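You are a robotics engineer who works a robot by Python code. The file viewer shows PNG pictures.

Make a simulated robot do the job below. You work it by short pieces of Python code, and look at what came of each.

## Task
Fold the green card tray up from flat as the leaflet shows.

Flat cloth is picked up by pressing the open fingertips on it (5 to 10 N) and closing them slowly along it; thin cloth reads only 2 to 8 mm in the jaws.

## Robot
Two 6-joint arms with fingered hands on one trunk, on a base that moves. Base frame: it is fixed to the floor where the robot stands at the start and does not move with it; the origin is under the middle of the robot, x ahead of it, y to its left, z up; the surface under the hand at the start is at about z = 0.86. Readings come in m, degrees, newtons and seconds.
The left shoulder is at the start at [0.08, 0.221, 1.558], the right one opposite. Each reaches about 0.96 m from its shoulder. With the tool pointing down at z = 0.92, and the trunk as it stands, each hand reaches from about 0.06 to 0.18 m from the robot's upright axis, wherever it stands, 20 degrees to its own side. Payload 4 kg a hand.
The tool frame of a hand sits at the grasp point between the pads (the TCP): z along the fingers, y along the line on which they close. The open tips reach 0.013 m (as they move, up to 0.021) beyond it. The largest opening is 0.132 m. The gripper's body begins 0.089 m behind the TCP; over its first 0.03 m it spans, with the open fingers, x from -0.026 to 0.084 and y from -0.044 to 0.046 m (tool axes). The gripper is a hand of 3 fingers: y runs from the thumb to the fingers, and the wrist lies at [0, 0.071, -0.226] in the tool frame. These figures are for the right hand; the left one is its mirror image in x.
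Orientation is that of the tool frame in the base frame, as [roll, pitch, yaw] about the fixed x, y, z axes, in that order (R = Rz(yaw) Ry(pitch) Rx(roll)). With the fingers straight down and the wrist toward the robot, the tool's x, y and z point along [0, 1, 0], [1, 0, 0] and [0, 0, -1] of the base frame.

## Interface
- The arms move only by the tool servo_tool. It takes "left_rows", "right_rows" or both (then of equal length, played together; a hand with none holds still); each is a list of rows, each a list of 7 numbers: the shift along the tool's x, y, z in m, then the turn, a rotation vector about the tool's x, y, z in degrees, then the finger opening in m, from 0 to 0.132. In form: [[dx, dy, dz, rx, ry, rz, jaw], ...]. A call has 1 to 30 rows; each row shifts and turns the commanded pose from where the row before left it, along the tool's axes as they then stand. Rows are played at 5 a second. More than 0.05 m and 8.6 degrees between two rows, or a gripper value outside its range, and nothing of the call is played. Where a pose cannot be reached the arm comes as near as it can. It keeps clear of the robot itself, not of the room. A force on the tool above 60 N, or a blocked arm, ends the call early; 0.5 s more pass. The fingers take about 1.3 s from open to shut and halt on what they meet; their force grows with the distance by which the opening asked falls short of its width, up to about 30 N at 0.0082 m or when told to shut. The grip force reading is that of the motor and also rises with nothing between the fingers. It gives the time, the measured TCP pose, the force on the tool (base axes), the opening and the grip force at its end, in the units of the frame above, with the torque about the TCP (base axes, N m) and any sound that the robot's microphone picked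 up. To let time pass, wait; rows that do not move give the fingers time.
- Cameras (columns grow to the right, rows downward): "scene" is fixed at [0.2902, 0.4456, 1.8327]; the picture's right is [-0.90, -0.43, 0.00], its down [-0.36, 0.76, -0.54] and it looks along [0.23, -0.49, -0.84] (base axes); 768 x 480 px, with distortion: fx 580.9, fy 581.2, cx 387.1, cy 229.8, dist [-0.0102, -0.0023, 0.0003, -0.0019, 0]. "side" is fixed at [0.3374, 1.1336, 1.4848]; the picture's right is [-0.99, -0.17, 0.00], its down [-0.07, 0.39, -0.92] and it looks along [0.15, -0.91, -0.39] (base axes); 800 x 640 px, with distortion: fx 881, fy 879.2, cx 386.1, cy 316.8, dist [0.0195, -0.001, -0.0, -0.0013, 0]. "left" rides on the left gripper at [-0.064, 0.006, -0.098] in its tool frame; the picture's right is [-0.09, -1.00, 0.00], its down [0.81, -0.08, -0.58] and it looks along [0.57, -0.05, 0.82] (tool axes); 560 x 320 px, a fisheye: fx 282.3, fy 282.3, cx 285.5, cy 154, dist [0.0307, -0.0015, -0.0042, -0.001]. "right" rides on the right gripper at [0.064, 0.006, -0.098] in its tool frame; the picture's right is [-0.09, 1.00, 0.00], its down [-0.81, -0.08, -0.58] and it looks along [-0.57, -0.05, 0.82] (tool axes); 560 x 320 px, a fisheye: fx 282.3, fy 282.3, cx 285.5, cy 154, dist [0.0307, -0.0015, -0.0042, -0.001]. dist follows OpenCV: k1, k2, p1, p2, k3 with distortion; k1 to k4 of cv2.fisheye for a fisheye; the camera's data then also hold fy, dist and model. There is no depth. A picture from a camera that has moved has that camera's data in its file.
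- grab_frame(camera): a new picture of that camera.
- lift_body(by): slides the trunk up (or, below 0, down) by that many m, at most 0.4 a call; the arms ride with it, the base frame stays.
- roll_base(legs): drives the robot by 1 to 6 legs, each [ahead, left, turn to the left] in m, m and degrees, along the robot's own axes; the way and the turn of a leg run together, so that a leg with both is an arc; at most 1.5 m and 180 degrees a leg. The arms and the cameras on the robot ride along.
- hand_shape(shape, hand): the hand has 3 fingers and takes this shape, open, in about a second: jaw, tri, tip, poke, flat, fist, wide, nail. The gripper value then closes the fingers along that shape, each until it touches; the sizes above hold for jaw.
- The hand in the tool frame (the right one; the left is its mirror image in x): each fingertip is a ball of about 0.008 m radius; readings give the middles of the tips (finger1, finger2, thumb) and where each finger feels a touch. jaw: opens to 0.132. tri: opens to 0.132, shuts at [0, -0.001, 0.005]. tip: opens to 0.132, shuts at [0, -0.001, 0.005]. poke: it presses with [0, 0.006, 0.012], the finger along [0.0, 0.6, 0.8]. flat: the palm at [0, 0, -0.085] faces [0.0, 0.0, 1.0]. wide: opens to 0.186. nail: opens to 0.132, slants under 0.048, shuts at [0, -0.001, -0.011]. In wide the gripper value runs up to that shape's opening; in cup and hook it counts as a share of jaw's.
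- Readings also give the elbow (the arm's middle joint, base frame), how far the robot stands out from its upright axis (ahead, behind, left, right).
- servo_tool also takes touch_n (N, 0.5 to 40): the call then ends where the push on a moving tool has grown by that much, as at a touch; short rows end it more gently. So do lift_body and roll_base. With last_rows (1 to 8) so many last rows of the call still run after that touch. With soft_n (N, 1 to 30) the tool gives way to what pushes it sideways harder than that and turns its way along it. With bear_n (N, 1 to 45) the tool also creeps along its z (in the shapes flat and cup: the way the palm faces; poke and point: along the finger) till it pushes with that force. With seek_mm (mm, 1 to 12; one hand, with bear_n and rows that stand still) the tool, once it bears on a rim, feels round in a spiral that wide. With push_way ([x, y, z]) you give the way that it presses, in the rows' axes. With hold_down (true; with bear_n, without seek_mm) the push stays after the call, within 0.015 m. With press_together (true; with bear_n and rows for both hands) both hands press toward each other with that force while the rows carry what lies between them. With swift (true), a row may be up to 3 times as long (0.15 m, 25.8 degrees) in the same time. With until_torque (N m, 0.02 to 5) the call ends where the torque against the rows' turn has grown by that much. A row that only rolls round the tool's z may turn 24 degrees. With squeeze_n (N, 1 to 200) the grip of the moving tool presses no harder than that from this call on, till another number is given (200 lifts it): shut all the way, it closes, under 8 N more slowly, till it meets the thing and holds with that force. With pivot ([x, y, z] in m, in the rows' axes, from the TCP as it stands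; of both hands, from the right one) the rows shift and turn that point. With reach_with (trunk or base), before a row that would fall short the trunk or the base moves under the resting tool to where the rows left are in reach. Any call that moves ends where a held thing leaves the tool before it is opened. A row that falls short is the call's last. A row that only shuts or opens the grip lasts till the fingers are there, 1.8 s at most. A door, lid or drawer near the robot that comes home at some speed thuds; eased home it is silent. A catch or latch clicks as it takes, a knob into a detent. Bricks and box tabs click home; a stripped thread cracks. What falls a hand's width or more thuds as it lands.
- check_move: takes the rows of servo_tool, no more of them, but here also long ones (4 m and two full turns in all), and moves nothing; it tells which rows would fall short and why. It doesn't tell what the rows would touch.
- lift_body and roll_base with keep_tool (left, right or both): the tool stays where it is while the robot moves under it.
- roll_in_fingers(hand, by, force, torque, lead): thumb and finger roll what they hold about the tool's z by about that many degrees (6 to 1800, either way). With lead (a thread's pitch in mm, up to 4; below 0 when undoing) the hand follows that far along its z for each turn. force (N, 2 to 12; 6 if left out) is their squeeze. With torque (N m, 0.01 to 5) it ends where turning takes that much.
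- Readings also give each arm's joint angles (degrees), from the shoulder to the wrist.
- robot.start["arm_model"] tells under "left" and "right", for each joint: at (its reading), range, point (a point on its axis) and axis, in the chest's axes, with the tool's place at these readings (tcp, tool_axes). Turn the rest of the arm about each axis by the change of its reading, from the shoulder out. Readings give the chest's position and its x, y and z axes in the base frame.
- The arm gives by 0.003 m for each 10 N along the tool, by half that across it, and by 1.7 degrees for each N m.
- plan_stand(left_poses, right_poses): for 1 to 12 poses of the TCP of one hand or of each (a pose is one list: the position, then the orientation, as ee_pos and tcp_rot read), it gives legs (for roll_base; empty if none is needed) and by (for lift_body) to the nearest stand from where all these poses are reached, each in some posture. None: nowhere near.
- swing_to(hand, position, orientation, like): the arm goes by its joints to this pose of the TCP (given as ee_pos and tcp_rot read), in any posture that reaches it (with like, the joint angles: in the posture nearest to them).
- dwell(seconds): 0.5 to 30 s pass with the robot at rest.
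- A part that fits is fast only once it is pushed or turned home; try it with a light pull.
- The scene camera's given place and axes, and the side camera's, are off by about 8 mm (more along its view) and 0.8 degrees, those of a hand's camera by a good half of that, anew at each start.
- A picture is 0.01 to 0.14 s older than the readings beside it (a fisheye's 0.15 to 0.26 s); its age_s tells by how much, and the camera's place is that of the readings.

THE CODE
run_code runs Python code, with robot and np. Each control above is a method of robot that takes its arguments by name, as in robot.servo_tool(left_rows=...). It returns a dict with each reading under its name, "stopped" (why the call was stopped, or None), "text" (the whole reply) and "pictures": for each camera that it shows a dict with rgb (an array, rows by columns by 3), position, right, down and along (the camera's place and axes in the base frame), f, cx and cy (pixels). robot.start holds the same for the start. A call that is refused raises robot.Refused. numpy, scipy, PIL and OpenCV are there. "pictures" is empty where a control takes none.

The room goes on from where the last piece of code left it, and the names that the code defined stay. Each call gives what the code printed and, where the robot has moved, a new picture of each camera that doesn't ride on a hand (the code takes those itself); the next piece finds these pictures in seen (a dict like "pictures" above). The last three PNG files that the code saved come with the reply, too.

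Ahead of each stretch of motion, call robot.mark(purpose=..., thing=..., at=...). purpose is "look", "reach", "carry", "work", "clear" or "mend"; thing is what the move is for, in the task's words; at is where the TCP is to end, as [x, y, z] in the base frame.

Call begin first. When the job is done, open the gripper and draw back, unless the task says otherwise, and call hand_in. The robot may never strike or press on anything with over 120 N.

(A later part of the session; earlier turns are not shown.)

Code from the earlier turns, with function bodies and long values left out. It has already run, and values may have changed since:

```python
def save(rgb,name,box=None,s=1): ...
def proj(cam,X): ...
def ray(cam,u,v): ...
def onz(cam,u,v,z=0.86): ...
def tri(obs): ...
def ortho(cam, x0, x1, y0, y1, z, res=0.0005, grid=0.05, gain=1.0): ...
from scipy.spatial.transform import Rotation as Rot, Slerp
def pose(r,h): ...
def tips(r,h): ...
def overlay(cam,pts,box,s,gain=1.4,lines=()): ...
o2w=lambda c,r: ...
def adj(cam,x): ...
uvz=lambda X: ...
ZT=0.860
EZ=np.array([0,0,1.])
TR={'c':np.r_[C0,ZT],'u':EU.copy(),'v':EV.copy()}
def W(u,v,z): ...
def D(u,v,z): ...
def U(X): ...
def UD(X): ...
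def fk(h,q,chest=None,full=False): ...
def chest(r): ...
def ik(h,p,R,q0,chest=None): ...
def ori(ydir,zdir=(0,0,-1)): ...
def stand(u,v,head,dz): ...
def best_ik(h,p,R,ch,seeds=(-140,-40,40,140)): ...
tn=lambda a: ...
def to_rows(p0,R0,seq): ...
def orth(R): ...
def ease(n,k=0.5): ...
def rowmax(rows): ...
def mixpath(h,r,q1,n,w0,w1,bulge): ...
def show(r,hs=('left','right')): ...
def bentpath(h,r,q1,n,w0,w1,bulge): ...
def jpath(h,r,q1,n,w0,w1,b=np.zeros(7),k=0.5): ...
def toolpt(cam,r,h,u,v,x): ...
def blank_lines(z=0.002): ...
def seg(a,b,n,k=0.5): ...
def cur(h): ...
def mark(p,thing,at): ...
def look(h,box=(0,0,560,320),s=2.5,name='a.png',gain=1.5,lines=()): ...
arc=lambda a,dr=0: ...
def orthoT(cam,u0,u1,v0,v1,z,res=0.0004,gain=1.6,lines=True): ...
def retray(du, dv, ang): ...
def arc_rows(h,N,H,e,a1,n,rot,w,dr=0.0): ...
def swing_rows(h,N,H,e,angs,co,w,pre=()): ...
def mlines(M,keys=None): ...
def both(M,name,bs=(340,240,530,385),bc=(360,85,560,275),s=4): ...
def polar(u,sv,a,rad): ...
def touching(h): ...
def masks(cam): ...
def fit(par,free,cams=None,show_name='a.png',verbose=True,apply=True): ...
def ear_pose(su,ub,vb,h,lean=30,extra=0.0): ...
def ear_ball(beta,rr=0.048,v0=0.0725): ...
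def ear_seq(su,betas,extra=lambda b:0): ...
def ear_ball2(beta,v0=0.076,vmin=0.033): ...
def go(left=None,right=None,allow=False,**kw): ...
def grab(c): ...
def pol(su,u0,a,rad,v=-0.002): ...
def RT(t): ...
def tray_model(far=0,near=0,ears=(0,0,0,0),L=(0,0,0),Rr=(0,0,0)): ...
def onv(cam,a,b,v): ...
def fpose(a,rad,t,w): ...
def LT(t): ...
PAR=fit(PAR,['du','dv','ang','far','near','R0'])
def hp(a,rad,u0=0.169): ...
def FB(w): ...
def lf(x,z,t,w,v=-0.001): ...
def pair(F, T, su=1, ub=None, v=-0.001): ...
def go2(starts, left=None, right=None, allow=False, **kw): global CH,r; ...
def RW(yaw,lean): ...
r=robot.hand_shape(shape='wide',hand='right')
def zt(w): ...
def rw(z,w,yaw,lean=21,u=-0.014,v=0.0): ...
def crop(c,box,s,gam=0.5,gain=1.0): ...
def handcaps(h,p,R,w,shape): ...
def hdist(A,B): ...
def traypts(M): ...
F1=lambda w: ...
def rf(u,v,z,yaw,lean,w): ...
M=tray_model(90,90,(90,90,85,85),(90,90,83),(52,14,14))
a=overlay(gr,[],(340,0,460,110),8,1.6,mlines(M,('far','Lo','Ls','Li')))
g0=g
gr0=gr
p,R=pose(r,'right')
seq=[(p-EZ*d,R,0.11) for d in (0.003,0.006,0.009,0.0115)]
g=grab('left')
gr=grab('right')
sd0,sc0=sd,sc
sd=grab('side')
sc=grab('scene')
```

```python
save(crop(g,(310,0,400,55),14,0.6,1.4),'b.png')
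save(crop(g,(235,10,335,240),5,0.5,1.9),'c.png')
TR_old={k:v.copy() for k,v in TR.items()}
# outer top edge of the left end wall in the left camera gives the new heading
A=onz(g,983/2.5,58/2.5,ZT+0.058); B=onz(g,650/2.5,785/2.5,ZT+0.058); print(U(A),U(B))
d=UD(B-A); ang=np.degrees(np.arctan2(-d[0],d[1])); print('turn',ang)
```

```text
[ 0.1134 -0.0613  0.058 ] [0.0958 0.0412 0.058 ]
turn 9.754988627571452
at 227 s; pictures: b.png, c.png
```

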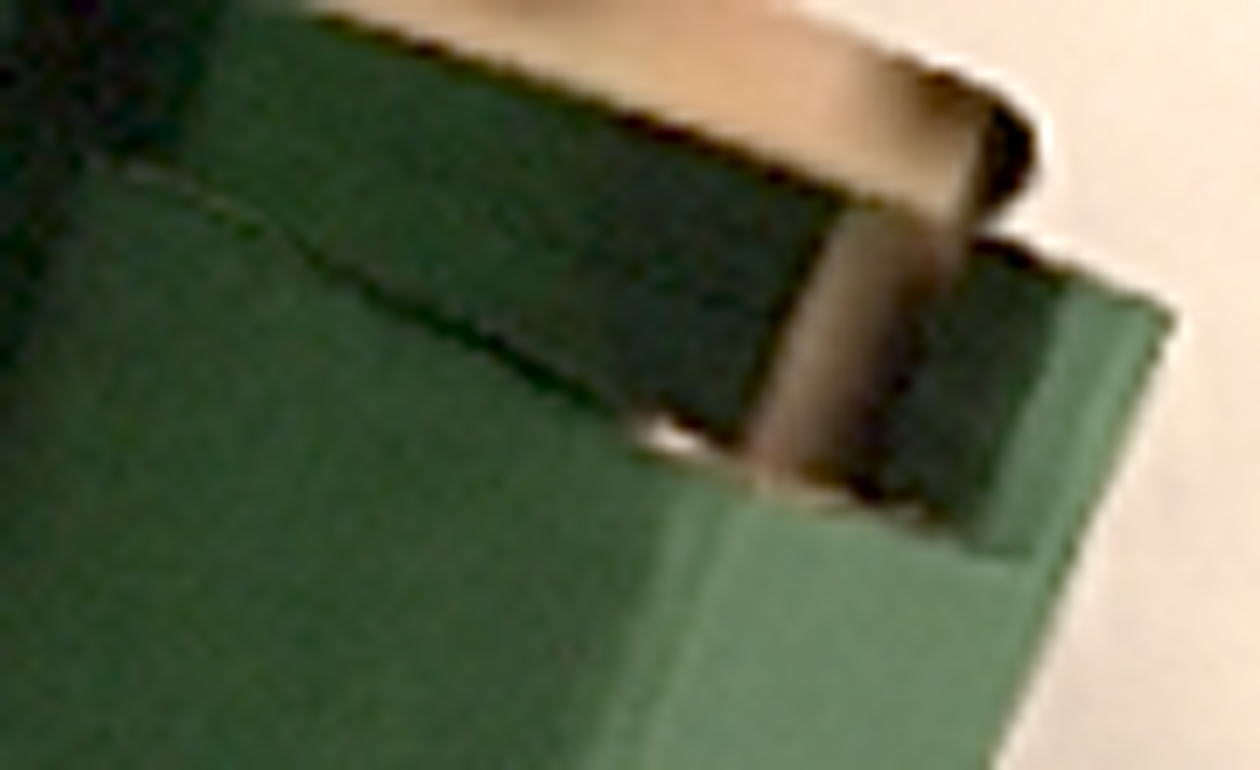

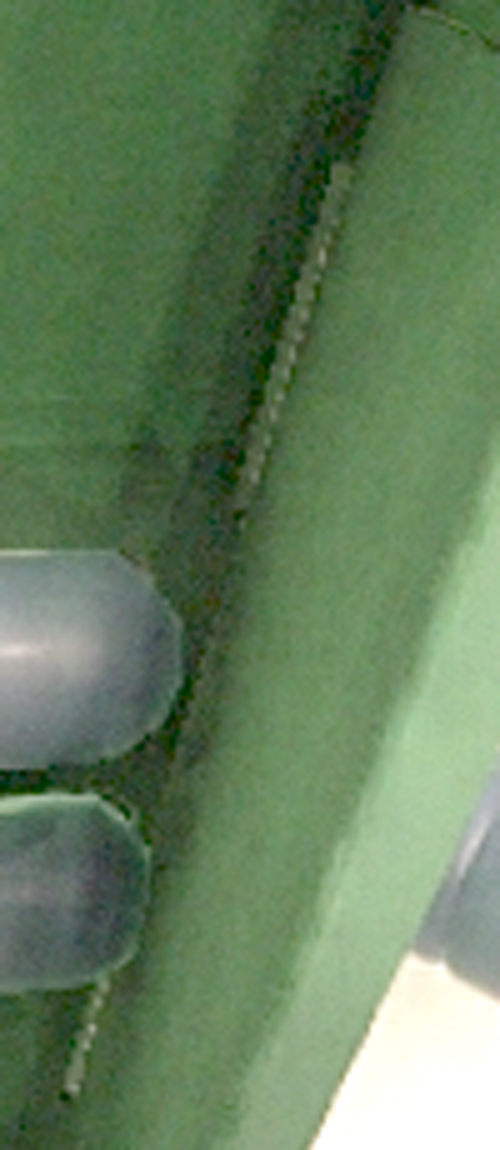

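```python
g=grab('left'); gr=grab('right'); sd=grab('side'); sc=grab('scene')
print(g.get('age_s'),sd.get('age_s'))
save(crop(g,(0,0,560,320),2.5,0.6,1.4),'b.png')
piv=W(0.104,0,0); retray(0,0,19); TR['c']=piv-0.104*TR['u']
PAR.update(far=90,near=90,e0=90,e1=90,e2=85,e3=85,L0=90,L1=90,L2=88,R0=48,R1=13,R2=13)
PAR=fit(PAR,['du','dv','ang','R0','R1'])
print(TR, np.degrees(np.arctan2(TR['u']@TR_old['v'],TR['u']@TR_old['u'])))
show(r)
```

```text
0.231 0.088
{'du': -0.0041, 'dv': -0.0032, 'ang': 6.6, 'R0': 48.8, 'R1': 3.0}
{'c': array([ 0.4633, -0.307 ,  0.86  ]), 'u': array([0.5729, 0.8196, 0.    ]), 'v': array([ 0.8196, -0.5729,  0.    ])} 25.57709416258427
t 227.2 stopped: None {'left_touch': [None, [0.0166, 0.0094, -0.0086], [-0.0035, -0.0069, -0.015]], 'right_touch': [[0.0185, 0.07, -0.019], None, None]}
  left nail uvz [ 0.1035 -0.0071  0.0019] y [-0.9   0.43  0.01] z [-0.01  0.   -1.  ] F [-1.3 -0.8 -0.1] w 0.0167 g 0.1 q [-29.0, 26.4, 0.0, 50.1, -32.3, -99.0, -55.1]
    tips [[0.0859, -0.0116, 0.0138], [0.0953, 0.0104, 0.0143], [0.1166, -0.0129, 0.0167]]
  right wide uvz [0.1715 0.0846 0.0588] y [-0.63 -0.77  0.02] z [ 0.56 -0.47 -0.68] F [ 2.5 -0.3  4.2] w 0.11 g 0.0 q [-11.0, 49.0, 0.0, 4.7, 81.1, -40.1, 130.0]
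    tips [[0.1295, 0.0394, 0.047], [0.1422, 0.0278, 0.0647], [0.2138, 0.1323, 0.0551]]
at 227 s; pictures: b.png, a.png
```

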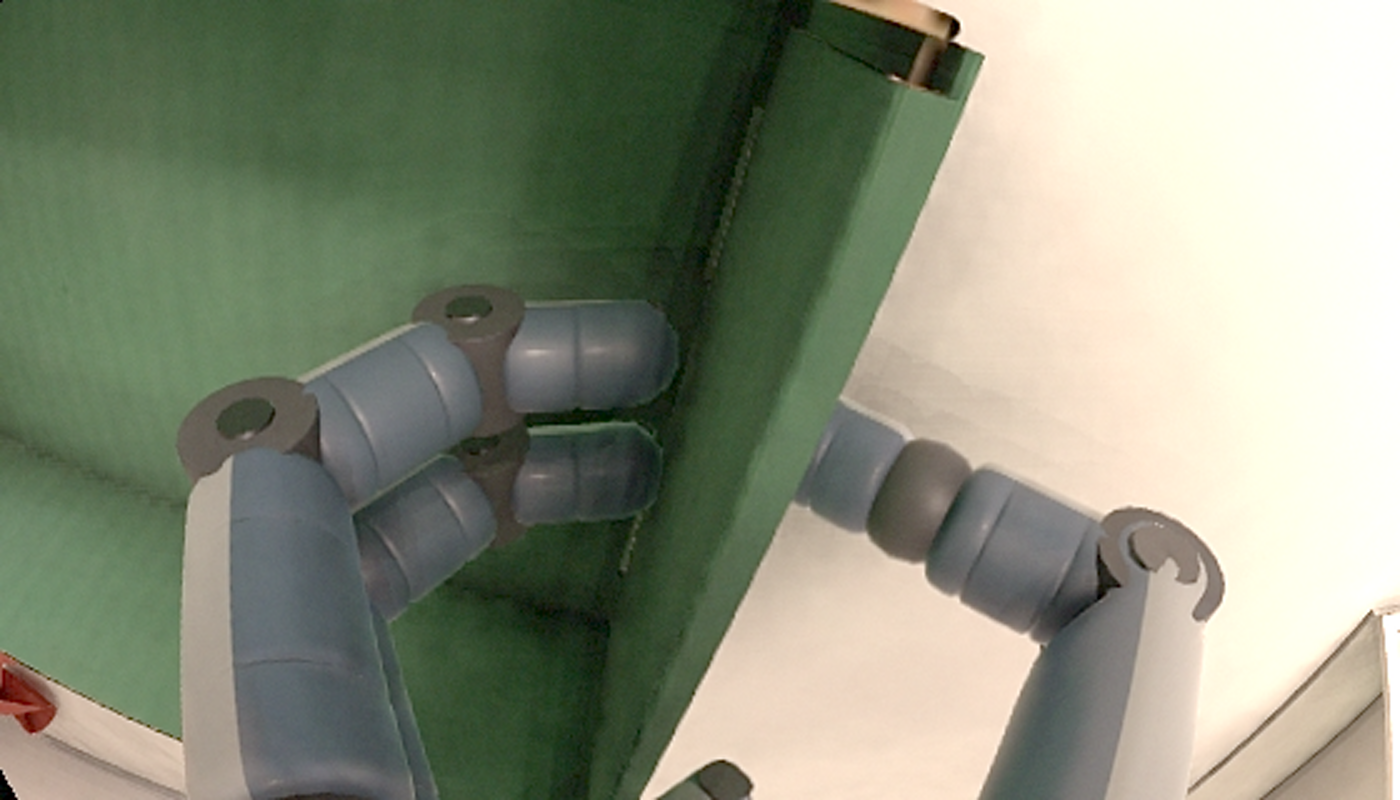

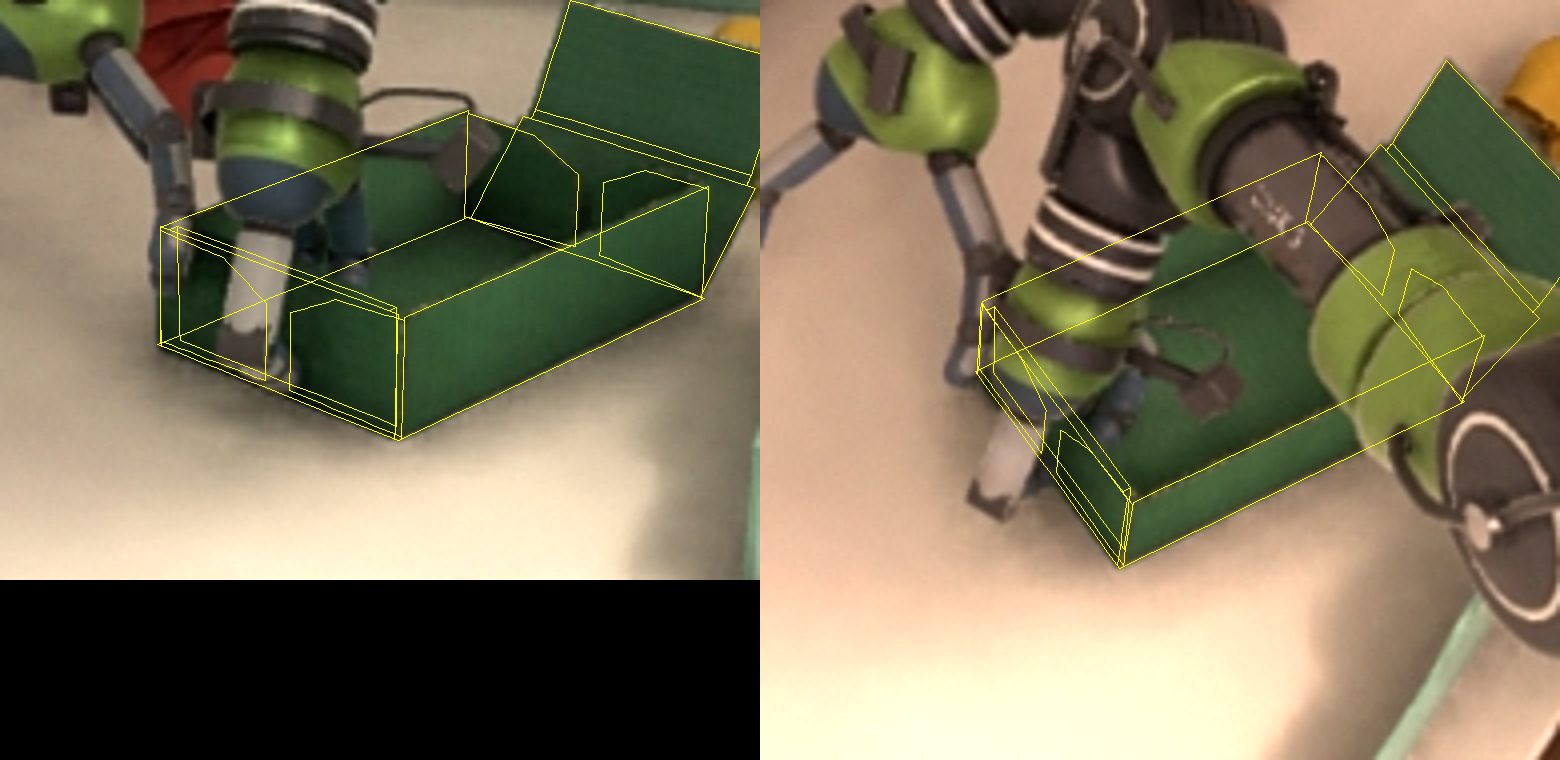

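```python
r=robot.dwell(seconds=0.5); CH=chest(r); show(r)
g=grab('left'); gr=grab('right'); sd=grab('side'); sc=grab('scene')
save(crop(g,(0,0,560,320),2.5,0.6,1.4),'b.png')
PAR.update(R1=10,R2=10)
PAR=fit(PAR,['du','dv','ang','R0','R1'])
print(TR, np.degrees(np.arctan2(TR['u']@TR_old['v'],TR['u']@TR_old['u'])))
save(crop(gr,(200,0,560,200),3.5,0.7,1.2),'c.png')
```

```text
t 227.7 stopped: None {'left_touch': [None, [0.0167, 0.0088, -0.0079], [-0.0035, -0.0072, -0.0141]], 'right_touch': [[0.0176, 0.071, -0.0187], None, None]}
  left nail uvz [ 0.1036 -0.0071  0.0021] y [-0.91  0.42  0.02] z [-0.01  0.01 -1.  ] F [-2.  -0.6 -0.2] w 0.0162 g 0.0 q [-29.0, 26.4, 0.0, 50.2, -32.3, -98.9, -55.1]
    tips [[0.086, -0.0116, 0.014], [0.0953, 0.0104, 0.0145], [0.1167, -0.0129, 0.0169]]
  right wide uvz [0.1719 0.0863 0.0593] y [-0.63 -0.77  0.01] z [ 0.56 -0.47 -0.68] F [2.7 0.3 4.2] w 0.1105 g 0.2 q [-11.0, 48.9, 0.0, 5.0, 81.6, -40.2, 129.3]
    tips [[0.1273, 0.0391, 0.0467], [0.1425, 0.0295, 0.0646], [0.2142, 0.1341, 0.0562]]
{'du': -0.0027, 'dv': -0.0008, 'ang': 1.9, 'R0': 49.9, 'R1': 6.6}
{'c': array([ 0.4611, -0.3087,  0.86  ]), 'u': array([0.5994, 0.8005, 0.    ]), 'v': array([ 0.8005, -0.5994,  0.    ])} 27.448671473114413
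at 228 s; pictures: scene, side, b.png, a.png, c.png
```

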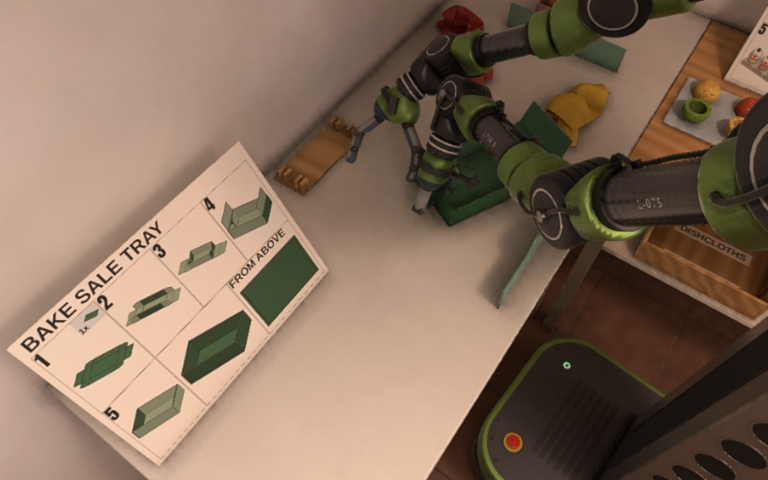

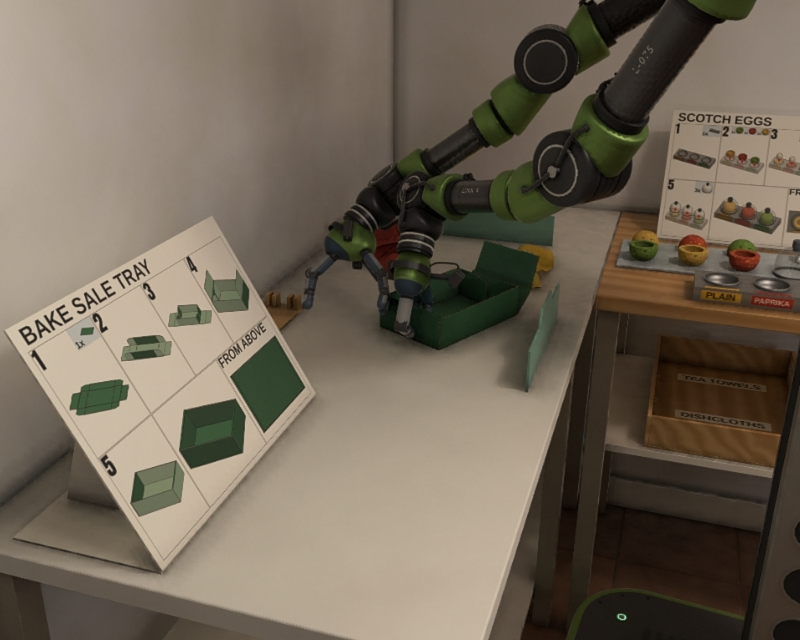

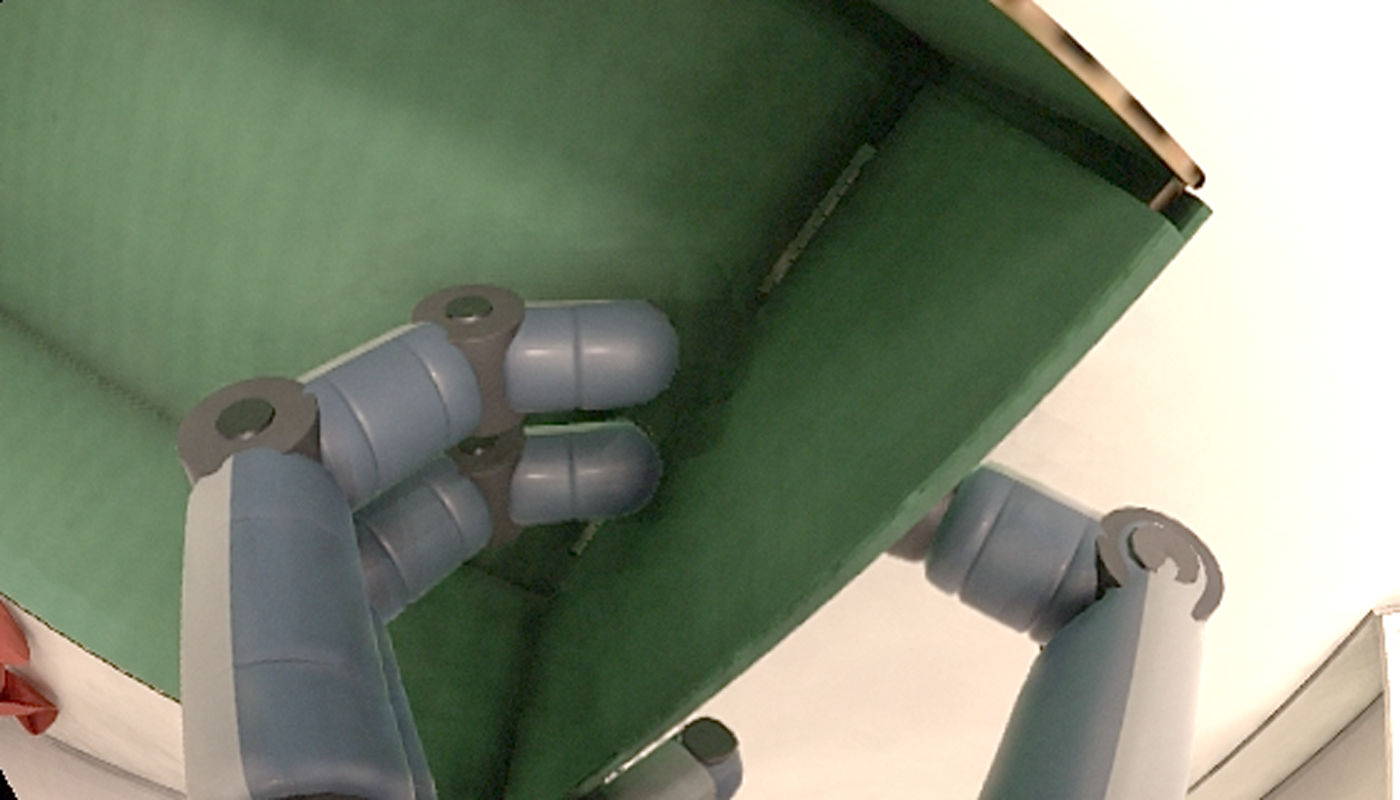

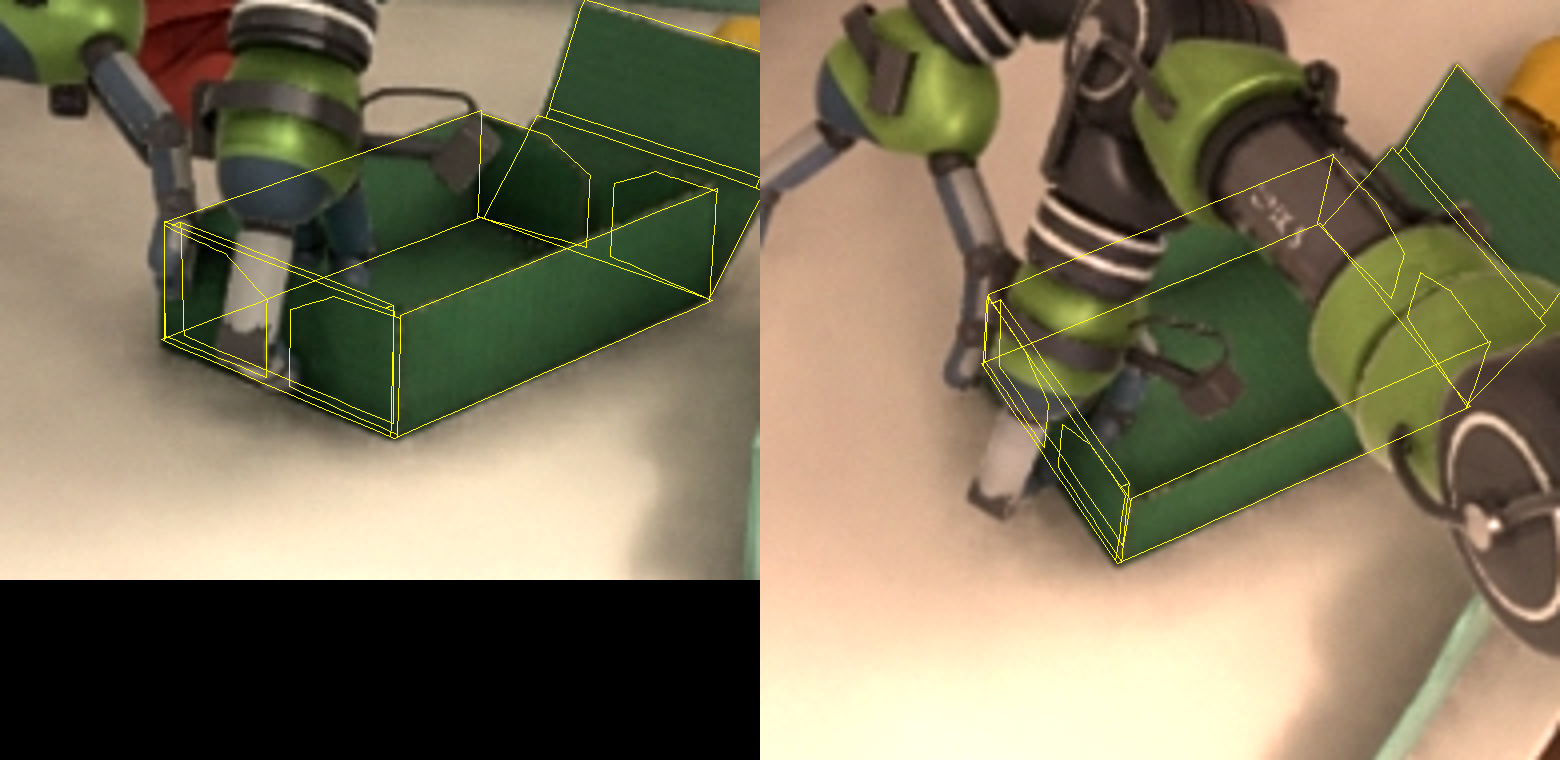

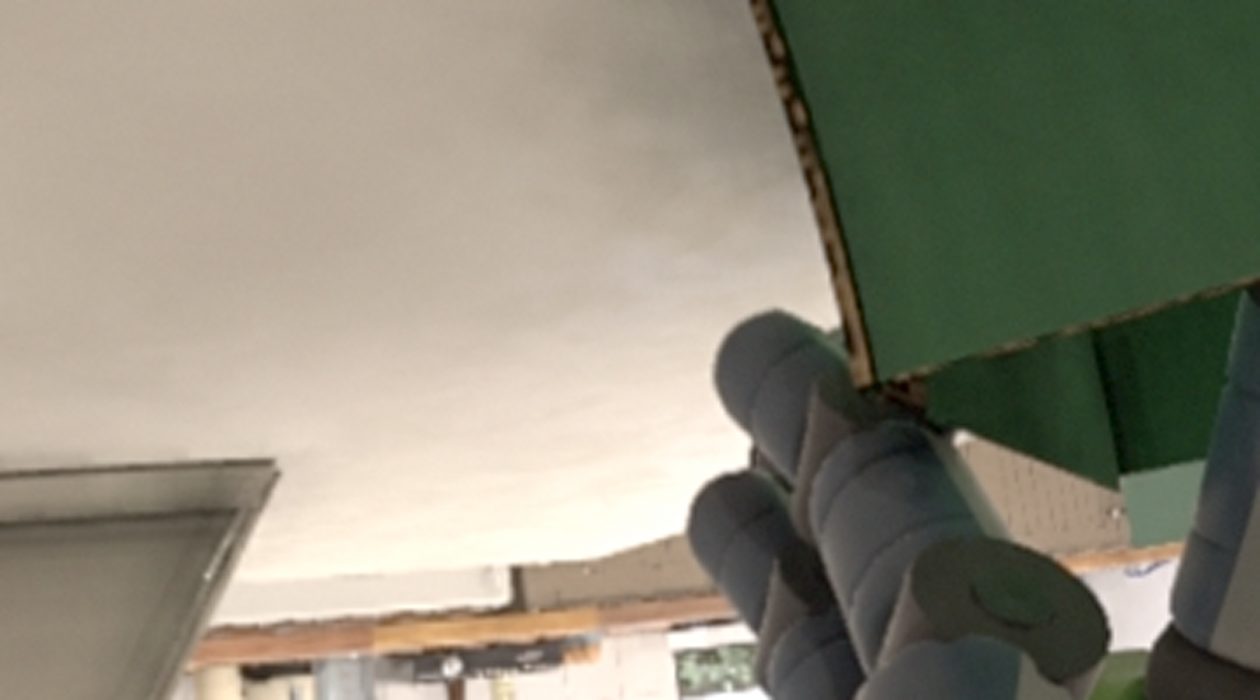

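```python
G=[grab('left') for _ in range(6)]
gm=dict(g); gm['rgb']=np.mean([np.asarray(x['rgb']).astype(np.float32) for x in G],axis=0)
save(crop(gm,(295,15,395,130),10,0.5,2.0),'a.png')
save(crop(gm,(435,45,500,115),16,0.6,1.4),'b.png')
print(U(g['position']))
for nm,px,z in (('slot near end',(873/2.5,148/2.5),0.0015),('slot far end',(765/2.5,290/2.5),0.0015),('outer top corner',(1211/2.5,210/2.5),0.058),('long wall corner',(1203/2.5,183/2.5),0.058),('strip inner corner',(1152/2.5,208/2.5),0.060),('floor corner',(945/2.5,62/2.5),0.0015)):
    print(nm,U(onz(g,*px,ZT+z)))
```

```text
[ 0.0737 -0.0669  0.1024]
slot near end [ 0.107  -0.0548  0.0015]
slot far end [ 0.1072 -0.0264  0.0015]
outer top corner [ 0.1126 -0.0745  0.058 ]
long wall corner [ 0.1103 -0.0754  0.058 ]
strip inner corner [ 0.1066 -0.071   0.06  ]
floor corner [ 0.1076 -0.0714  0.0015]
at 228 s; pictures: a.png, b.png
```

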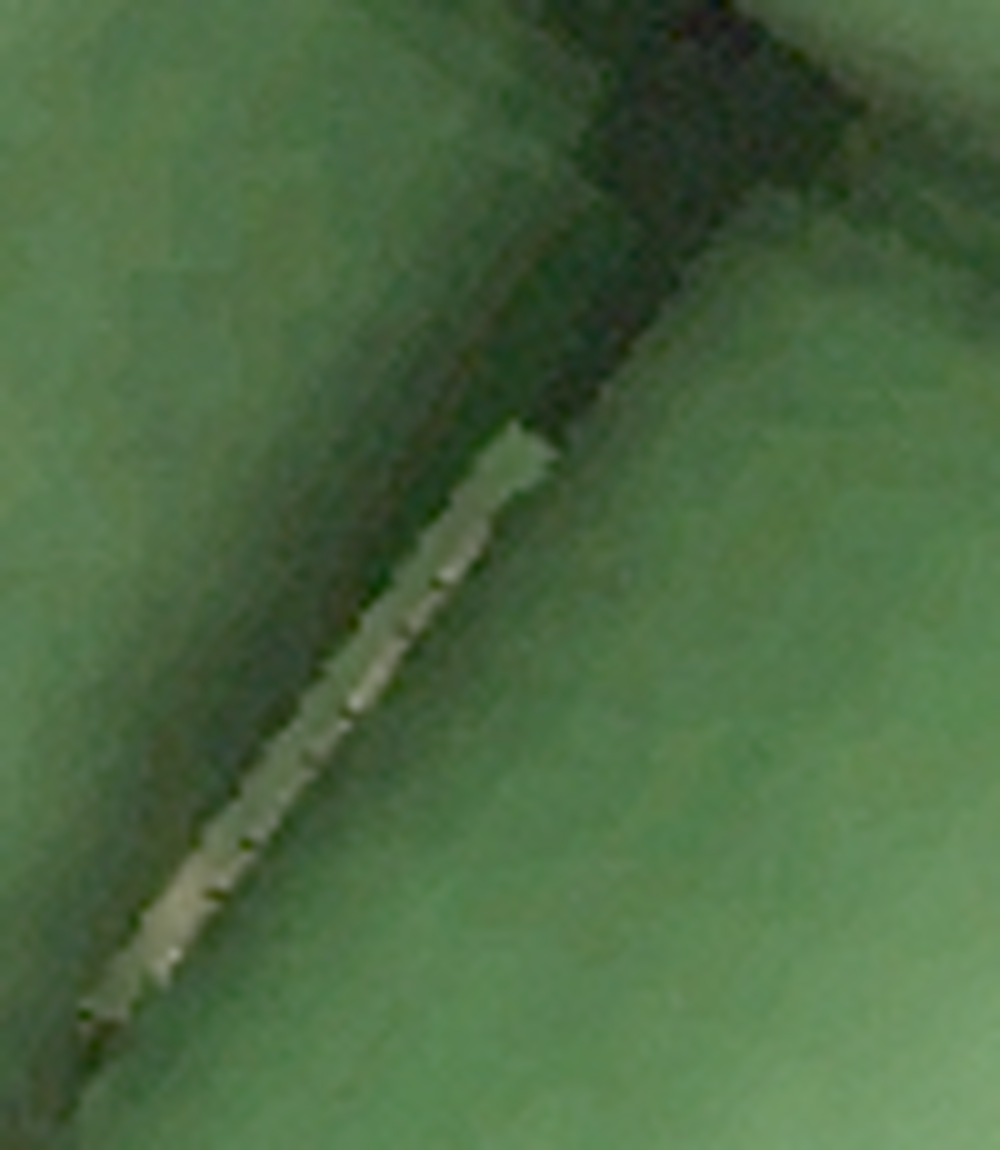

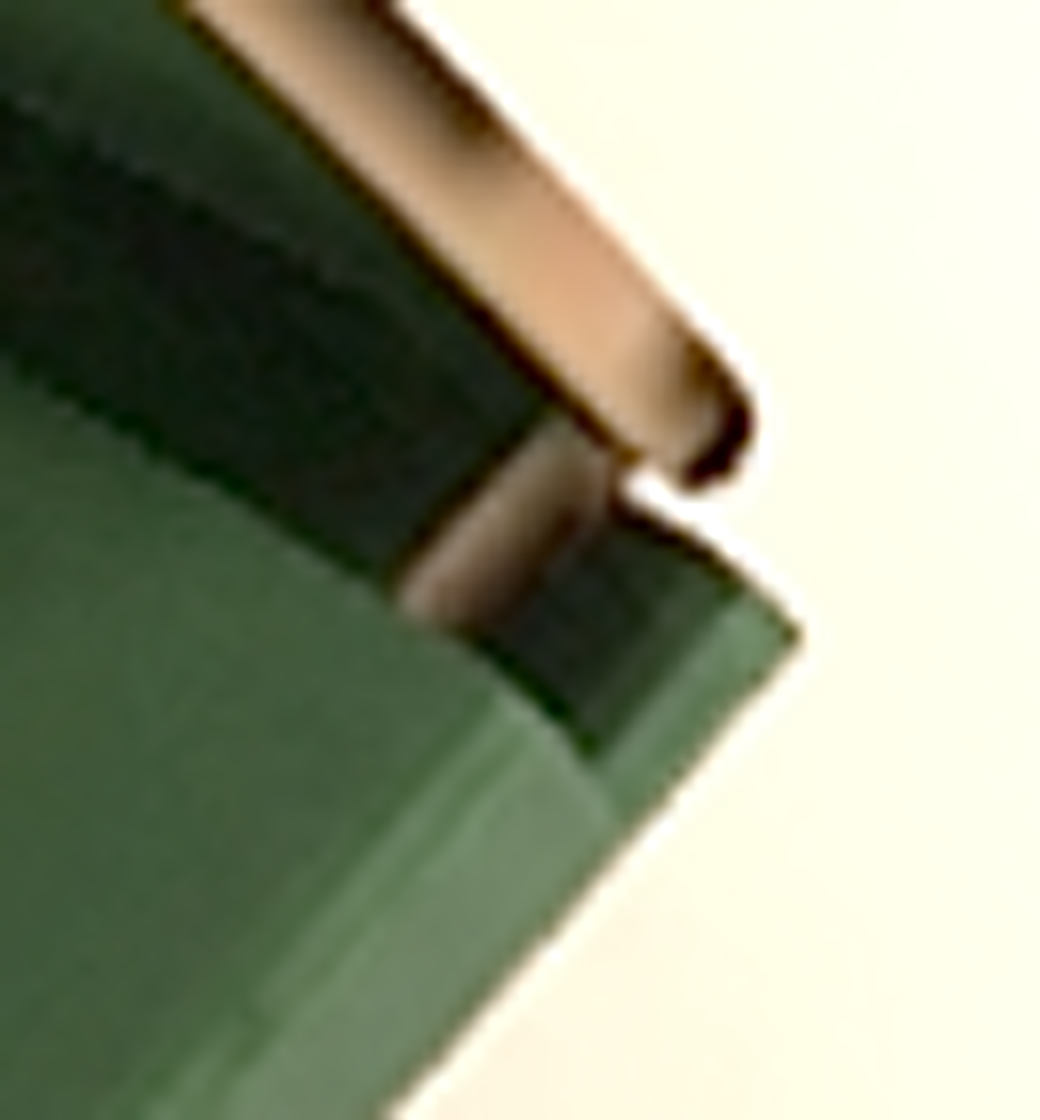

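```python
A=onz(g,1211/2.5,210/2.5,ZT+0.058); B=onz(g,890/2.5,550/2.5,ZT+0.058); C_=onz(g,700/2.5,697/2.5,ZT+0.058)
print(U(A),U(B),U(C_))
for h in ('left','right'):
    p,R=pose(r,h); print(h,[U(p+R@np.array(t)) for t in r[h+'_touch'] if t], U(tips(r,h)))
print('near wall top',U(onz(g,1203/2.5,183/2.5,ZT+0.058)),U(onz(g,1030/2.5,3/2.5,ZT+0.058)))
print('far wall top',U(onz(g,5/2.5,595/2.5,ZT+0.058)),U(onz(g,178/2.5,700/2.5,ZT+0.058)))
print('far floor crease',U(onz(g,5/2.5,312/2.5,ZT+0.0015)),U(onz(g,165/2.5,412/2.5,ZT+0.0015)),U(onz(g,555/2.5,597/2.5,ZT+0.0015)))
M=tray_model(90,90,(90,90,85,85),(90,63,117),(50,10,10))
save(overlay(g,[],(0,0,560,320),2.5,1.9,mlines(M,('far','near','floor','Lo','Li'))),'a.png')
```

```text
[ 0.1126 -0.0745  0.058 ] [ 0.1142 -0.0332  0.058 ] [0.1134 0.     0.058 ]
left [array([0.1059, 0.0091, 0.0101]), array([ 0.1111, -0.0162,  0.0161])] [[ 0.0883 -0.0137  0.014 ]
 [ 0.0984  0.008   0.0145]
 [ 0.119  -0.016   0.0169]]
right [array([0.1113, 0.0447, 0.0598])] [[0.1313 0.0356 0.0467]
 [0.1462 0.0255 0.0646]
 [0.2212 0.1277 0.0562]]
near wall top [ 0.1103 -0.0754  0.058 ] [ 0.0906 -0.0755  0.058 ]
far wall top [0.0042 0.0735 0.058 ] [0.0459 0.0722 0.058 ]
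far floor crease [-0.0455  0.07    0.0015] [0.0096 0.0688 0.0015] [0.1118 0.0659 0.0015]
at 228 s; pictures: a.png
```

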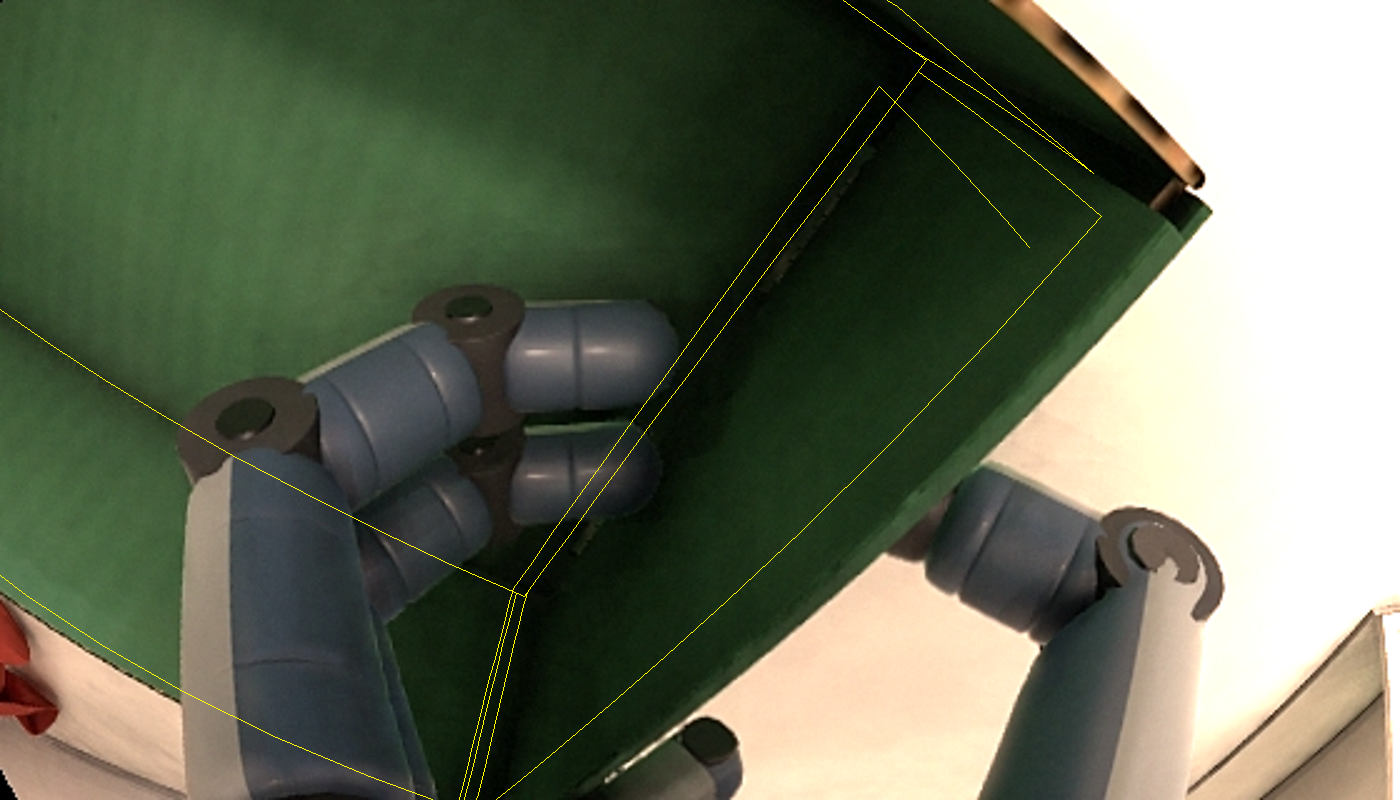

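```python
retray(0.004,0.0,-1.2)
p,R=pose(r,'left'); print(U(p),UD(R[:,1]),U(tips(r,'left')))
yaw0=np.degrees(np.arctan2(UD(R[:,1])[1],-UD(R[:,1])[0])); print(yaw0)
def LY(yaw,t=0.5):
    a=np.radians(yaw); R0=LT(t); n=np.cross(-TR['u'],TR['v']); return Rot.from_rotvec(n*a).as_matrix()@R0
print(UD(LY(yaw0)[:,1]))
th0=U(tips(r,'left'))[2]
seq=[]
for f,w in ((0.12,0.0165),(0.36,0.0165),(0.62,0.013),(0.85,0.013),(1,0.0095),(1,0.0),(1,0.0)):
    Rn=LY(yaw0*(1-f)); wt=max(w,0.007); tb=np.array([0,-(wt/2+0.0078),-0.0135])
    th=W(th0[0]+(0.1155-th0[0])*f-(0.001 if w==0 else 0),th0[1]+(-0.030-th0[1])*f,0.0165)
    seq.append((th-Rn@tb,Rn,w))
    print(U(seq[-1][0]).round(4),np.round(best_ik('left',seq[-1][0],Rn,CH,seeds=(-70,))[0]),hdist(handcaps('left',seq[-1][0],Rn,w,'nail'),handcaps('right',*pose(r,'right'),0.11,'wide')))
print(rowmax(to_rows(p,R,seq)))
mark('mend','left end wall of the tray',seq[-1][0])
go(left=seq,squeeze_n=10,allow=True)
show(r)
g=grab('left'); gr=grab('right'); sd=grab('side'); sc=grab('scene')
M=tray_model(90,90,(90,90,85,85),(90,63,117),(50,10,10))
save(crop(g,(0,0,560,320),2.5,0.6,1.4),'a.png'); both(M,'b.png',bs=(360,230,550,375),bc=(390,85,590,245))
```

```text
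[ 0.1023 -0.0076  0.0021] [-0.9     0.4356  0.0157] [[ 0.0846 -0.0119  0.014 ]
 [ 0.0942  0.01    0.0145]
 [ 0.1153 -0.0136  0.0169]]
25.825138829819483
[-0.9001  0.4356  0.0087]
[ 0.1004 -0.0093  0.0031] [-30.  26.   0.  50. -34. -98. -57.] (0.0226, np.int64(11), np.int64(11))
[ 0.0999 -0.0149  0.0031] [-30.  24.   0.  54. -35. -96. -63.] (0.0308, np.int64(9), np.int64(3))
[ 0.1012 -0.0213  0.0031] [-30.  21.   0.  59. -37. -94. -69.] (0.0336, np.int64(9), np.int64(3))
[ 0.1011 -0.0266  0.0031] [-31.  18.   0.  62. -38. -91. -74.] (0.0362, np.int64(9), np.int64(3))
[ 0.1028 -0.03    0.0031] [-31.  17.   0.  65. -39. -89. -77.] (0.0375, np.int64(9), np.int64(3))
[ 0.1031 -0.03    0.0031] [-31.  17.   0.  65. -39. -89. -77.] (0.0374, np.int64(8), np.int64(3))
[ 0.1031 -0.03    0.0031] [-31.  17.   0.  65. -39. -89. -77.] (0.0374, np.int64(8), np.int64(3))
(np.float64(0.0066), np.float64(6.71))
  >> left_touch: [[-0.0106, 0.0028, -0.0119], [0.0122, 0.0035, -0.0114], [0.0006, -0.003, -0.0126]]
t 230.5 stopped: None {'left_touch': [[-0.0106, 0.0028, -0.0119], [0.0122, 0.0035, -0.0114], [0.0006, -0.003, -0.0126]]}
  left nail uvz [ 0.1038 -0.0316  0.0029] y [-1.  0.  0.] z [-0.   -0.01 -1.  ] F [0.1 0.5 0.1] w 0.0062 g 6.9 q [-30.8, 16.2, 0.0, 65.6, -39.1, -89.9, -77.5]
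    tips [[0.0948, -0.0437, 0.0143], [0.0934, -0.0199, 0.0144], [0.1148, -0.0316, 0.0168]]
  right wide uvz [0.17   0.0839 0.0573] y [-0.64 -0.77  0.  ] z [ 0.56 -0.47 -0.68] F [ 0.2 -0.5 -0.3] w 0.1098 g 0.1 q [-10.9, 48.5, 0.0, 5.2, 82.2, -40.4, 128.5]
    tips [[0.1259, 0.0389, 0.0449], [0.1399, 0.0274, 0.0622], [0.2129, 0.1311, 0.0546]]
at 230 s; pictures: scene, side, a.png, b.png
```

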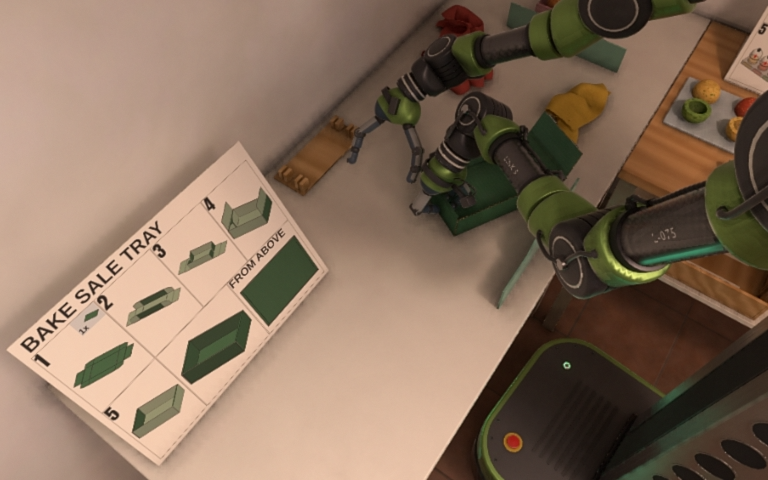

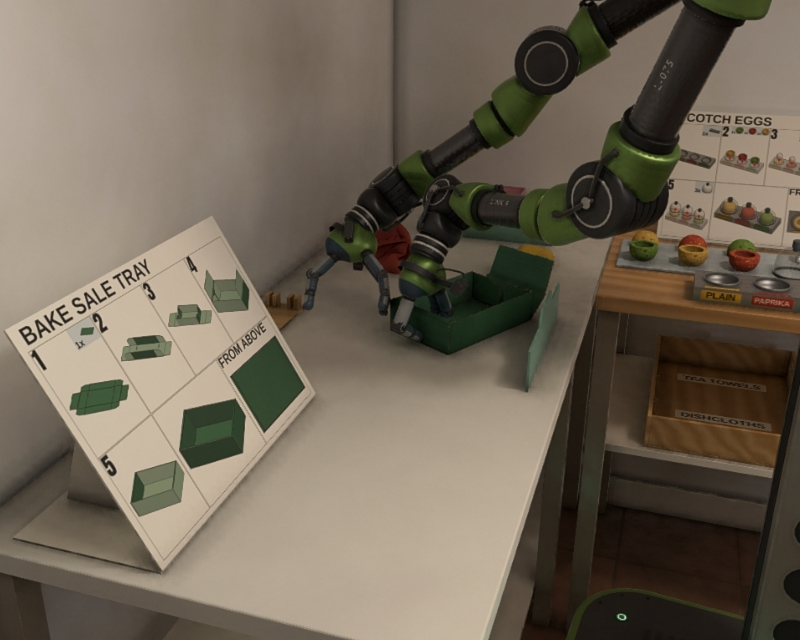

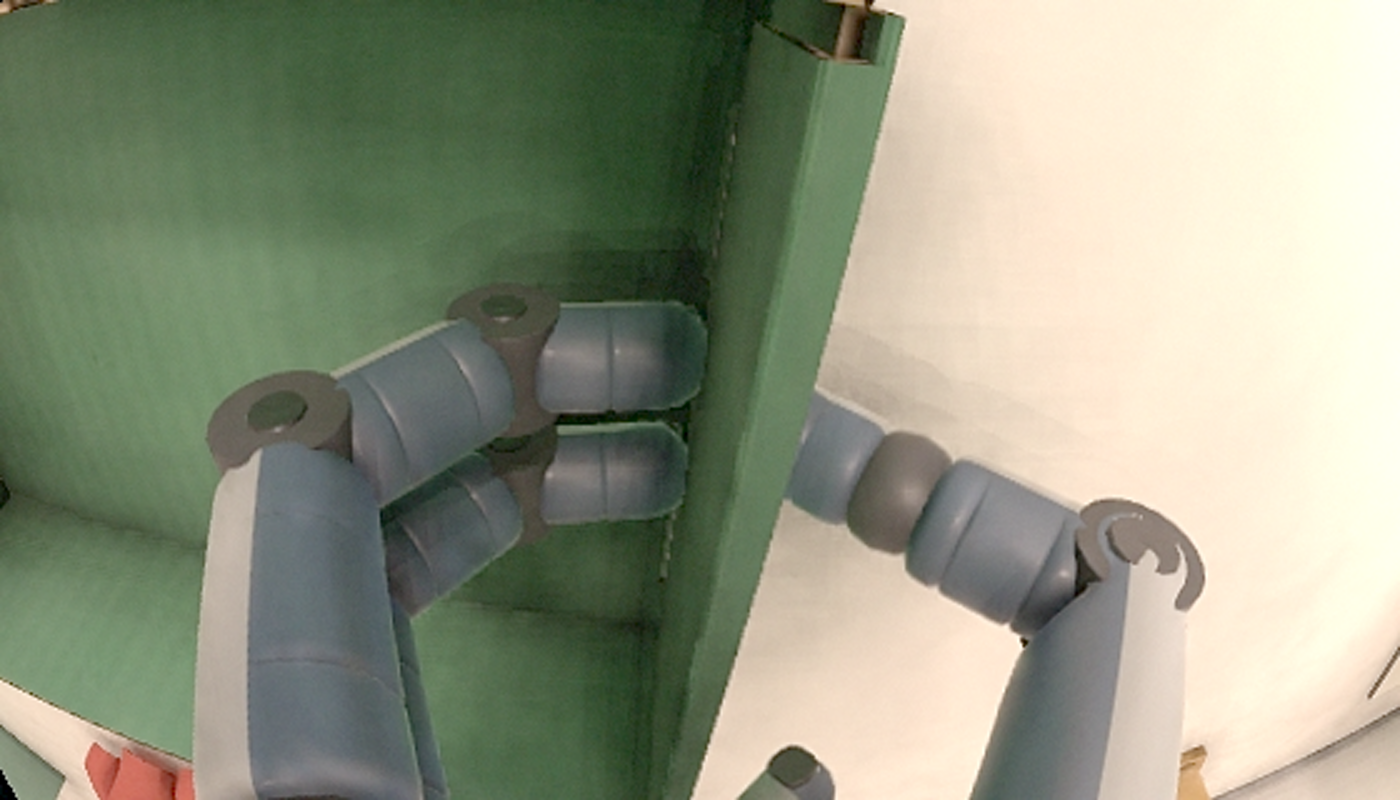

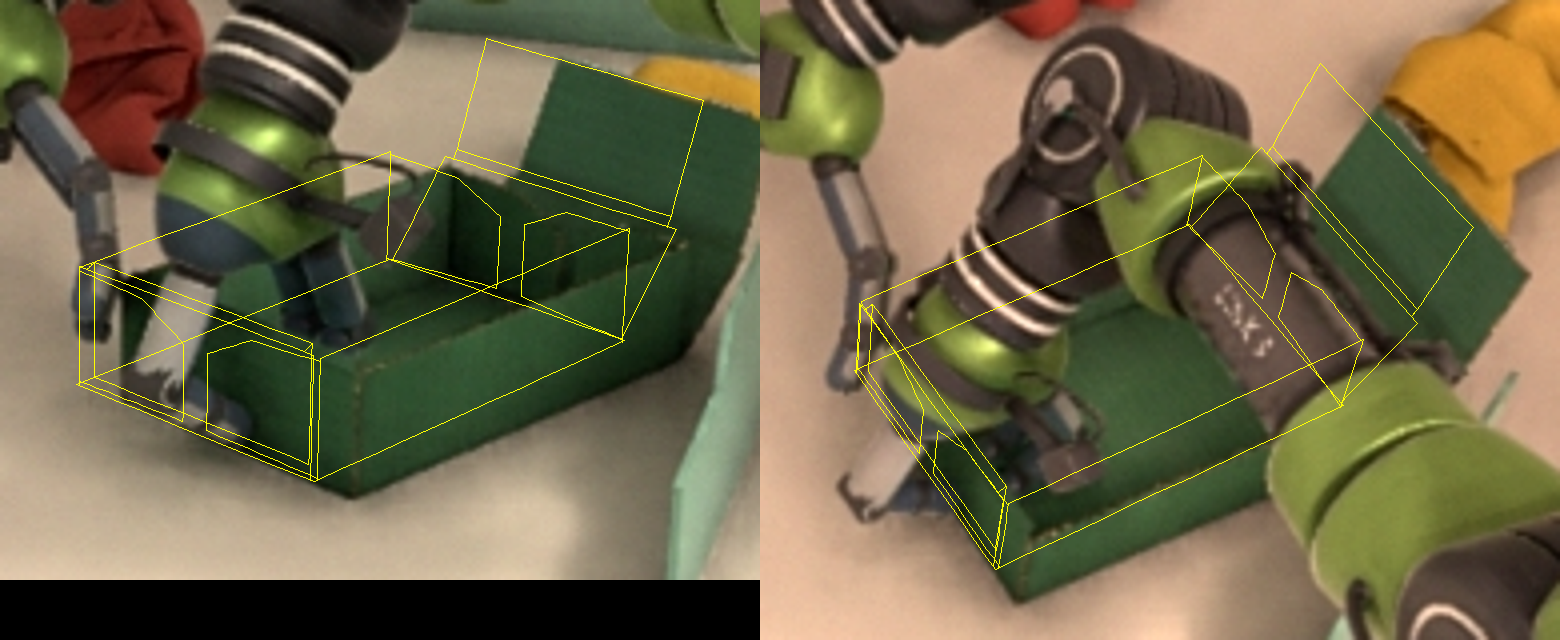

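```python
def frame_from_left(gl,pa,pb,corner):
    # outer top edge of the left end wall through two pixels; corner = its near end
    A=onz(gl,*pa,ZT+0.058); B=onz(gl,*pb,ZT+0.058); v=B-A; v[2]=0; v/=np.linalg.norm(v); u=np.cross(EZ,v)
    return u,v,A
u_,v_,A=frame_from_left(g,(905/2.5,18/2.5),(700/2.5,795/2.5),None)
print(u_,v_,TR['u'],U(A))
piv=W(0.104,-0.024,0); retray(0,0,3); TR['c']=piv-0.104*TR['u']
PAR.update(R0=50,R1=10,R2=10)
PAR=fit(PAR,['du','dv','ang'])
TRn={k:v.copy() for k,v in TR.items()}
def Uo(p): d=np.asarray(p)-TR_old['c']; return np.array([d@TR_old['u'],d@TR_old['v'],d[2]])
print('turn',np.degrees(np.arctan2(TR['u']@TR_old['v'],TR['u']@TR_old['u'])),'centre',Uo(TR['c']))
M=tray_model(90,90,(90,90,85,85),(90,63,117),(50,10,10))
for nm,P_ in (('floor near right',M['floor'][2]),('outer top near',M['Ro'][2]),('edge near',M['Ri'][2]),('edge far',M['Ri'][1])): print(nm,Uo(W(*P_)).round(3))
print('left tcp',U(pose(r,'left')[0]),UD(pose(r,'left')[1][:,1]),Uo(pose(r,'left')[0]),U(A))
```

```text
[ 0.6044  0.7966 -0.    ] [ 0.7966 -0.6044  0.    ] [0.5825 0.8128 0.    ] [ 0.1113 -0.0948  0.058 ]
{'du': -0.0041, 'dv': -0.0, 'ang': 0.0}
turn 29.253703806594707 centre [ 0.0138 -0.0666  0.    ]
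floor near right [-0.044 -0.179  0.001]
outer top near [-0.076 -0.195  0.045]
edge near [-0.097 -0.201  0.1  ]
edge far [-0.159 -0.091  0.1  ]
left tcp [ 0.1075 -0.0075  0.0029] [-0.9984  0.0564  0.0035] [ 0.1113 -0.0207  0.0029] [ 0.1117 -0.0711  0.058 ]
at 230 s; pictures: a.png
```

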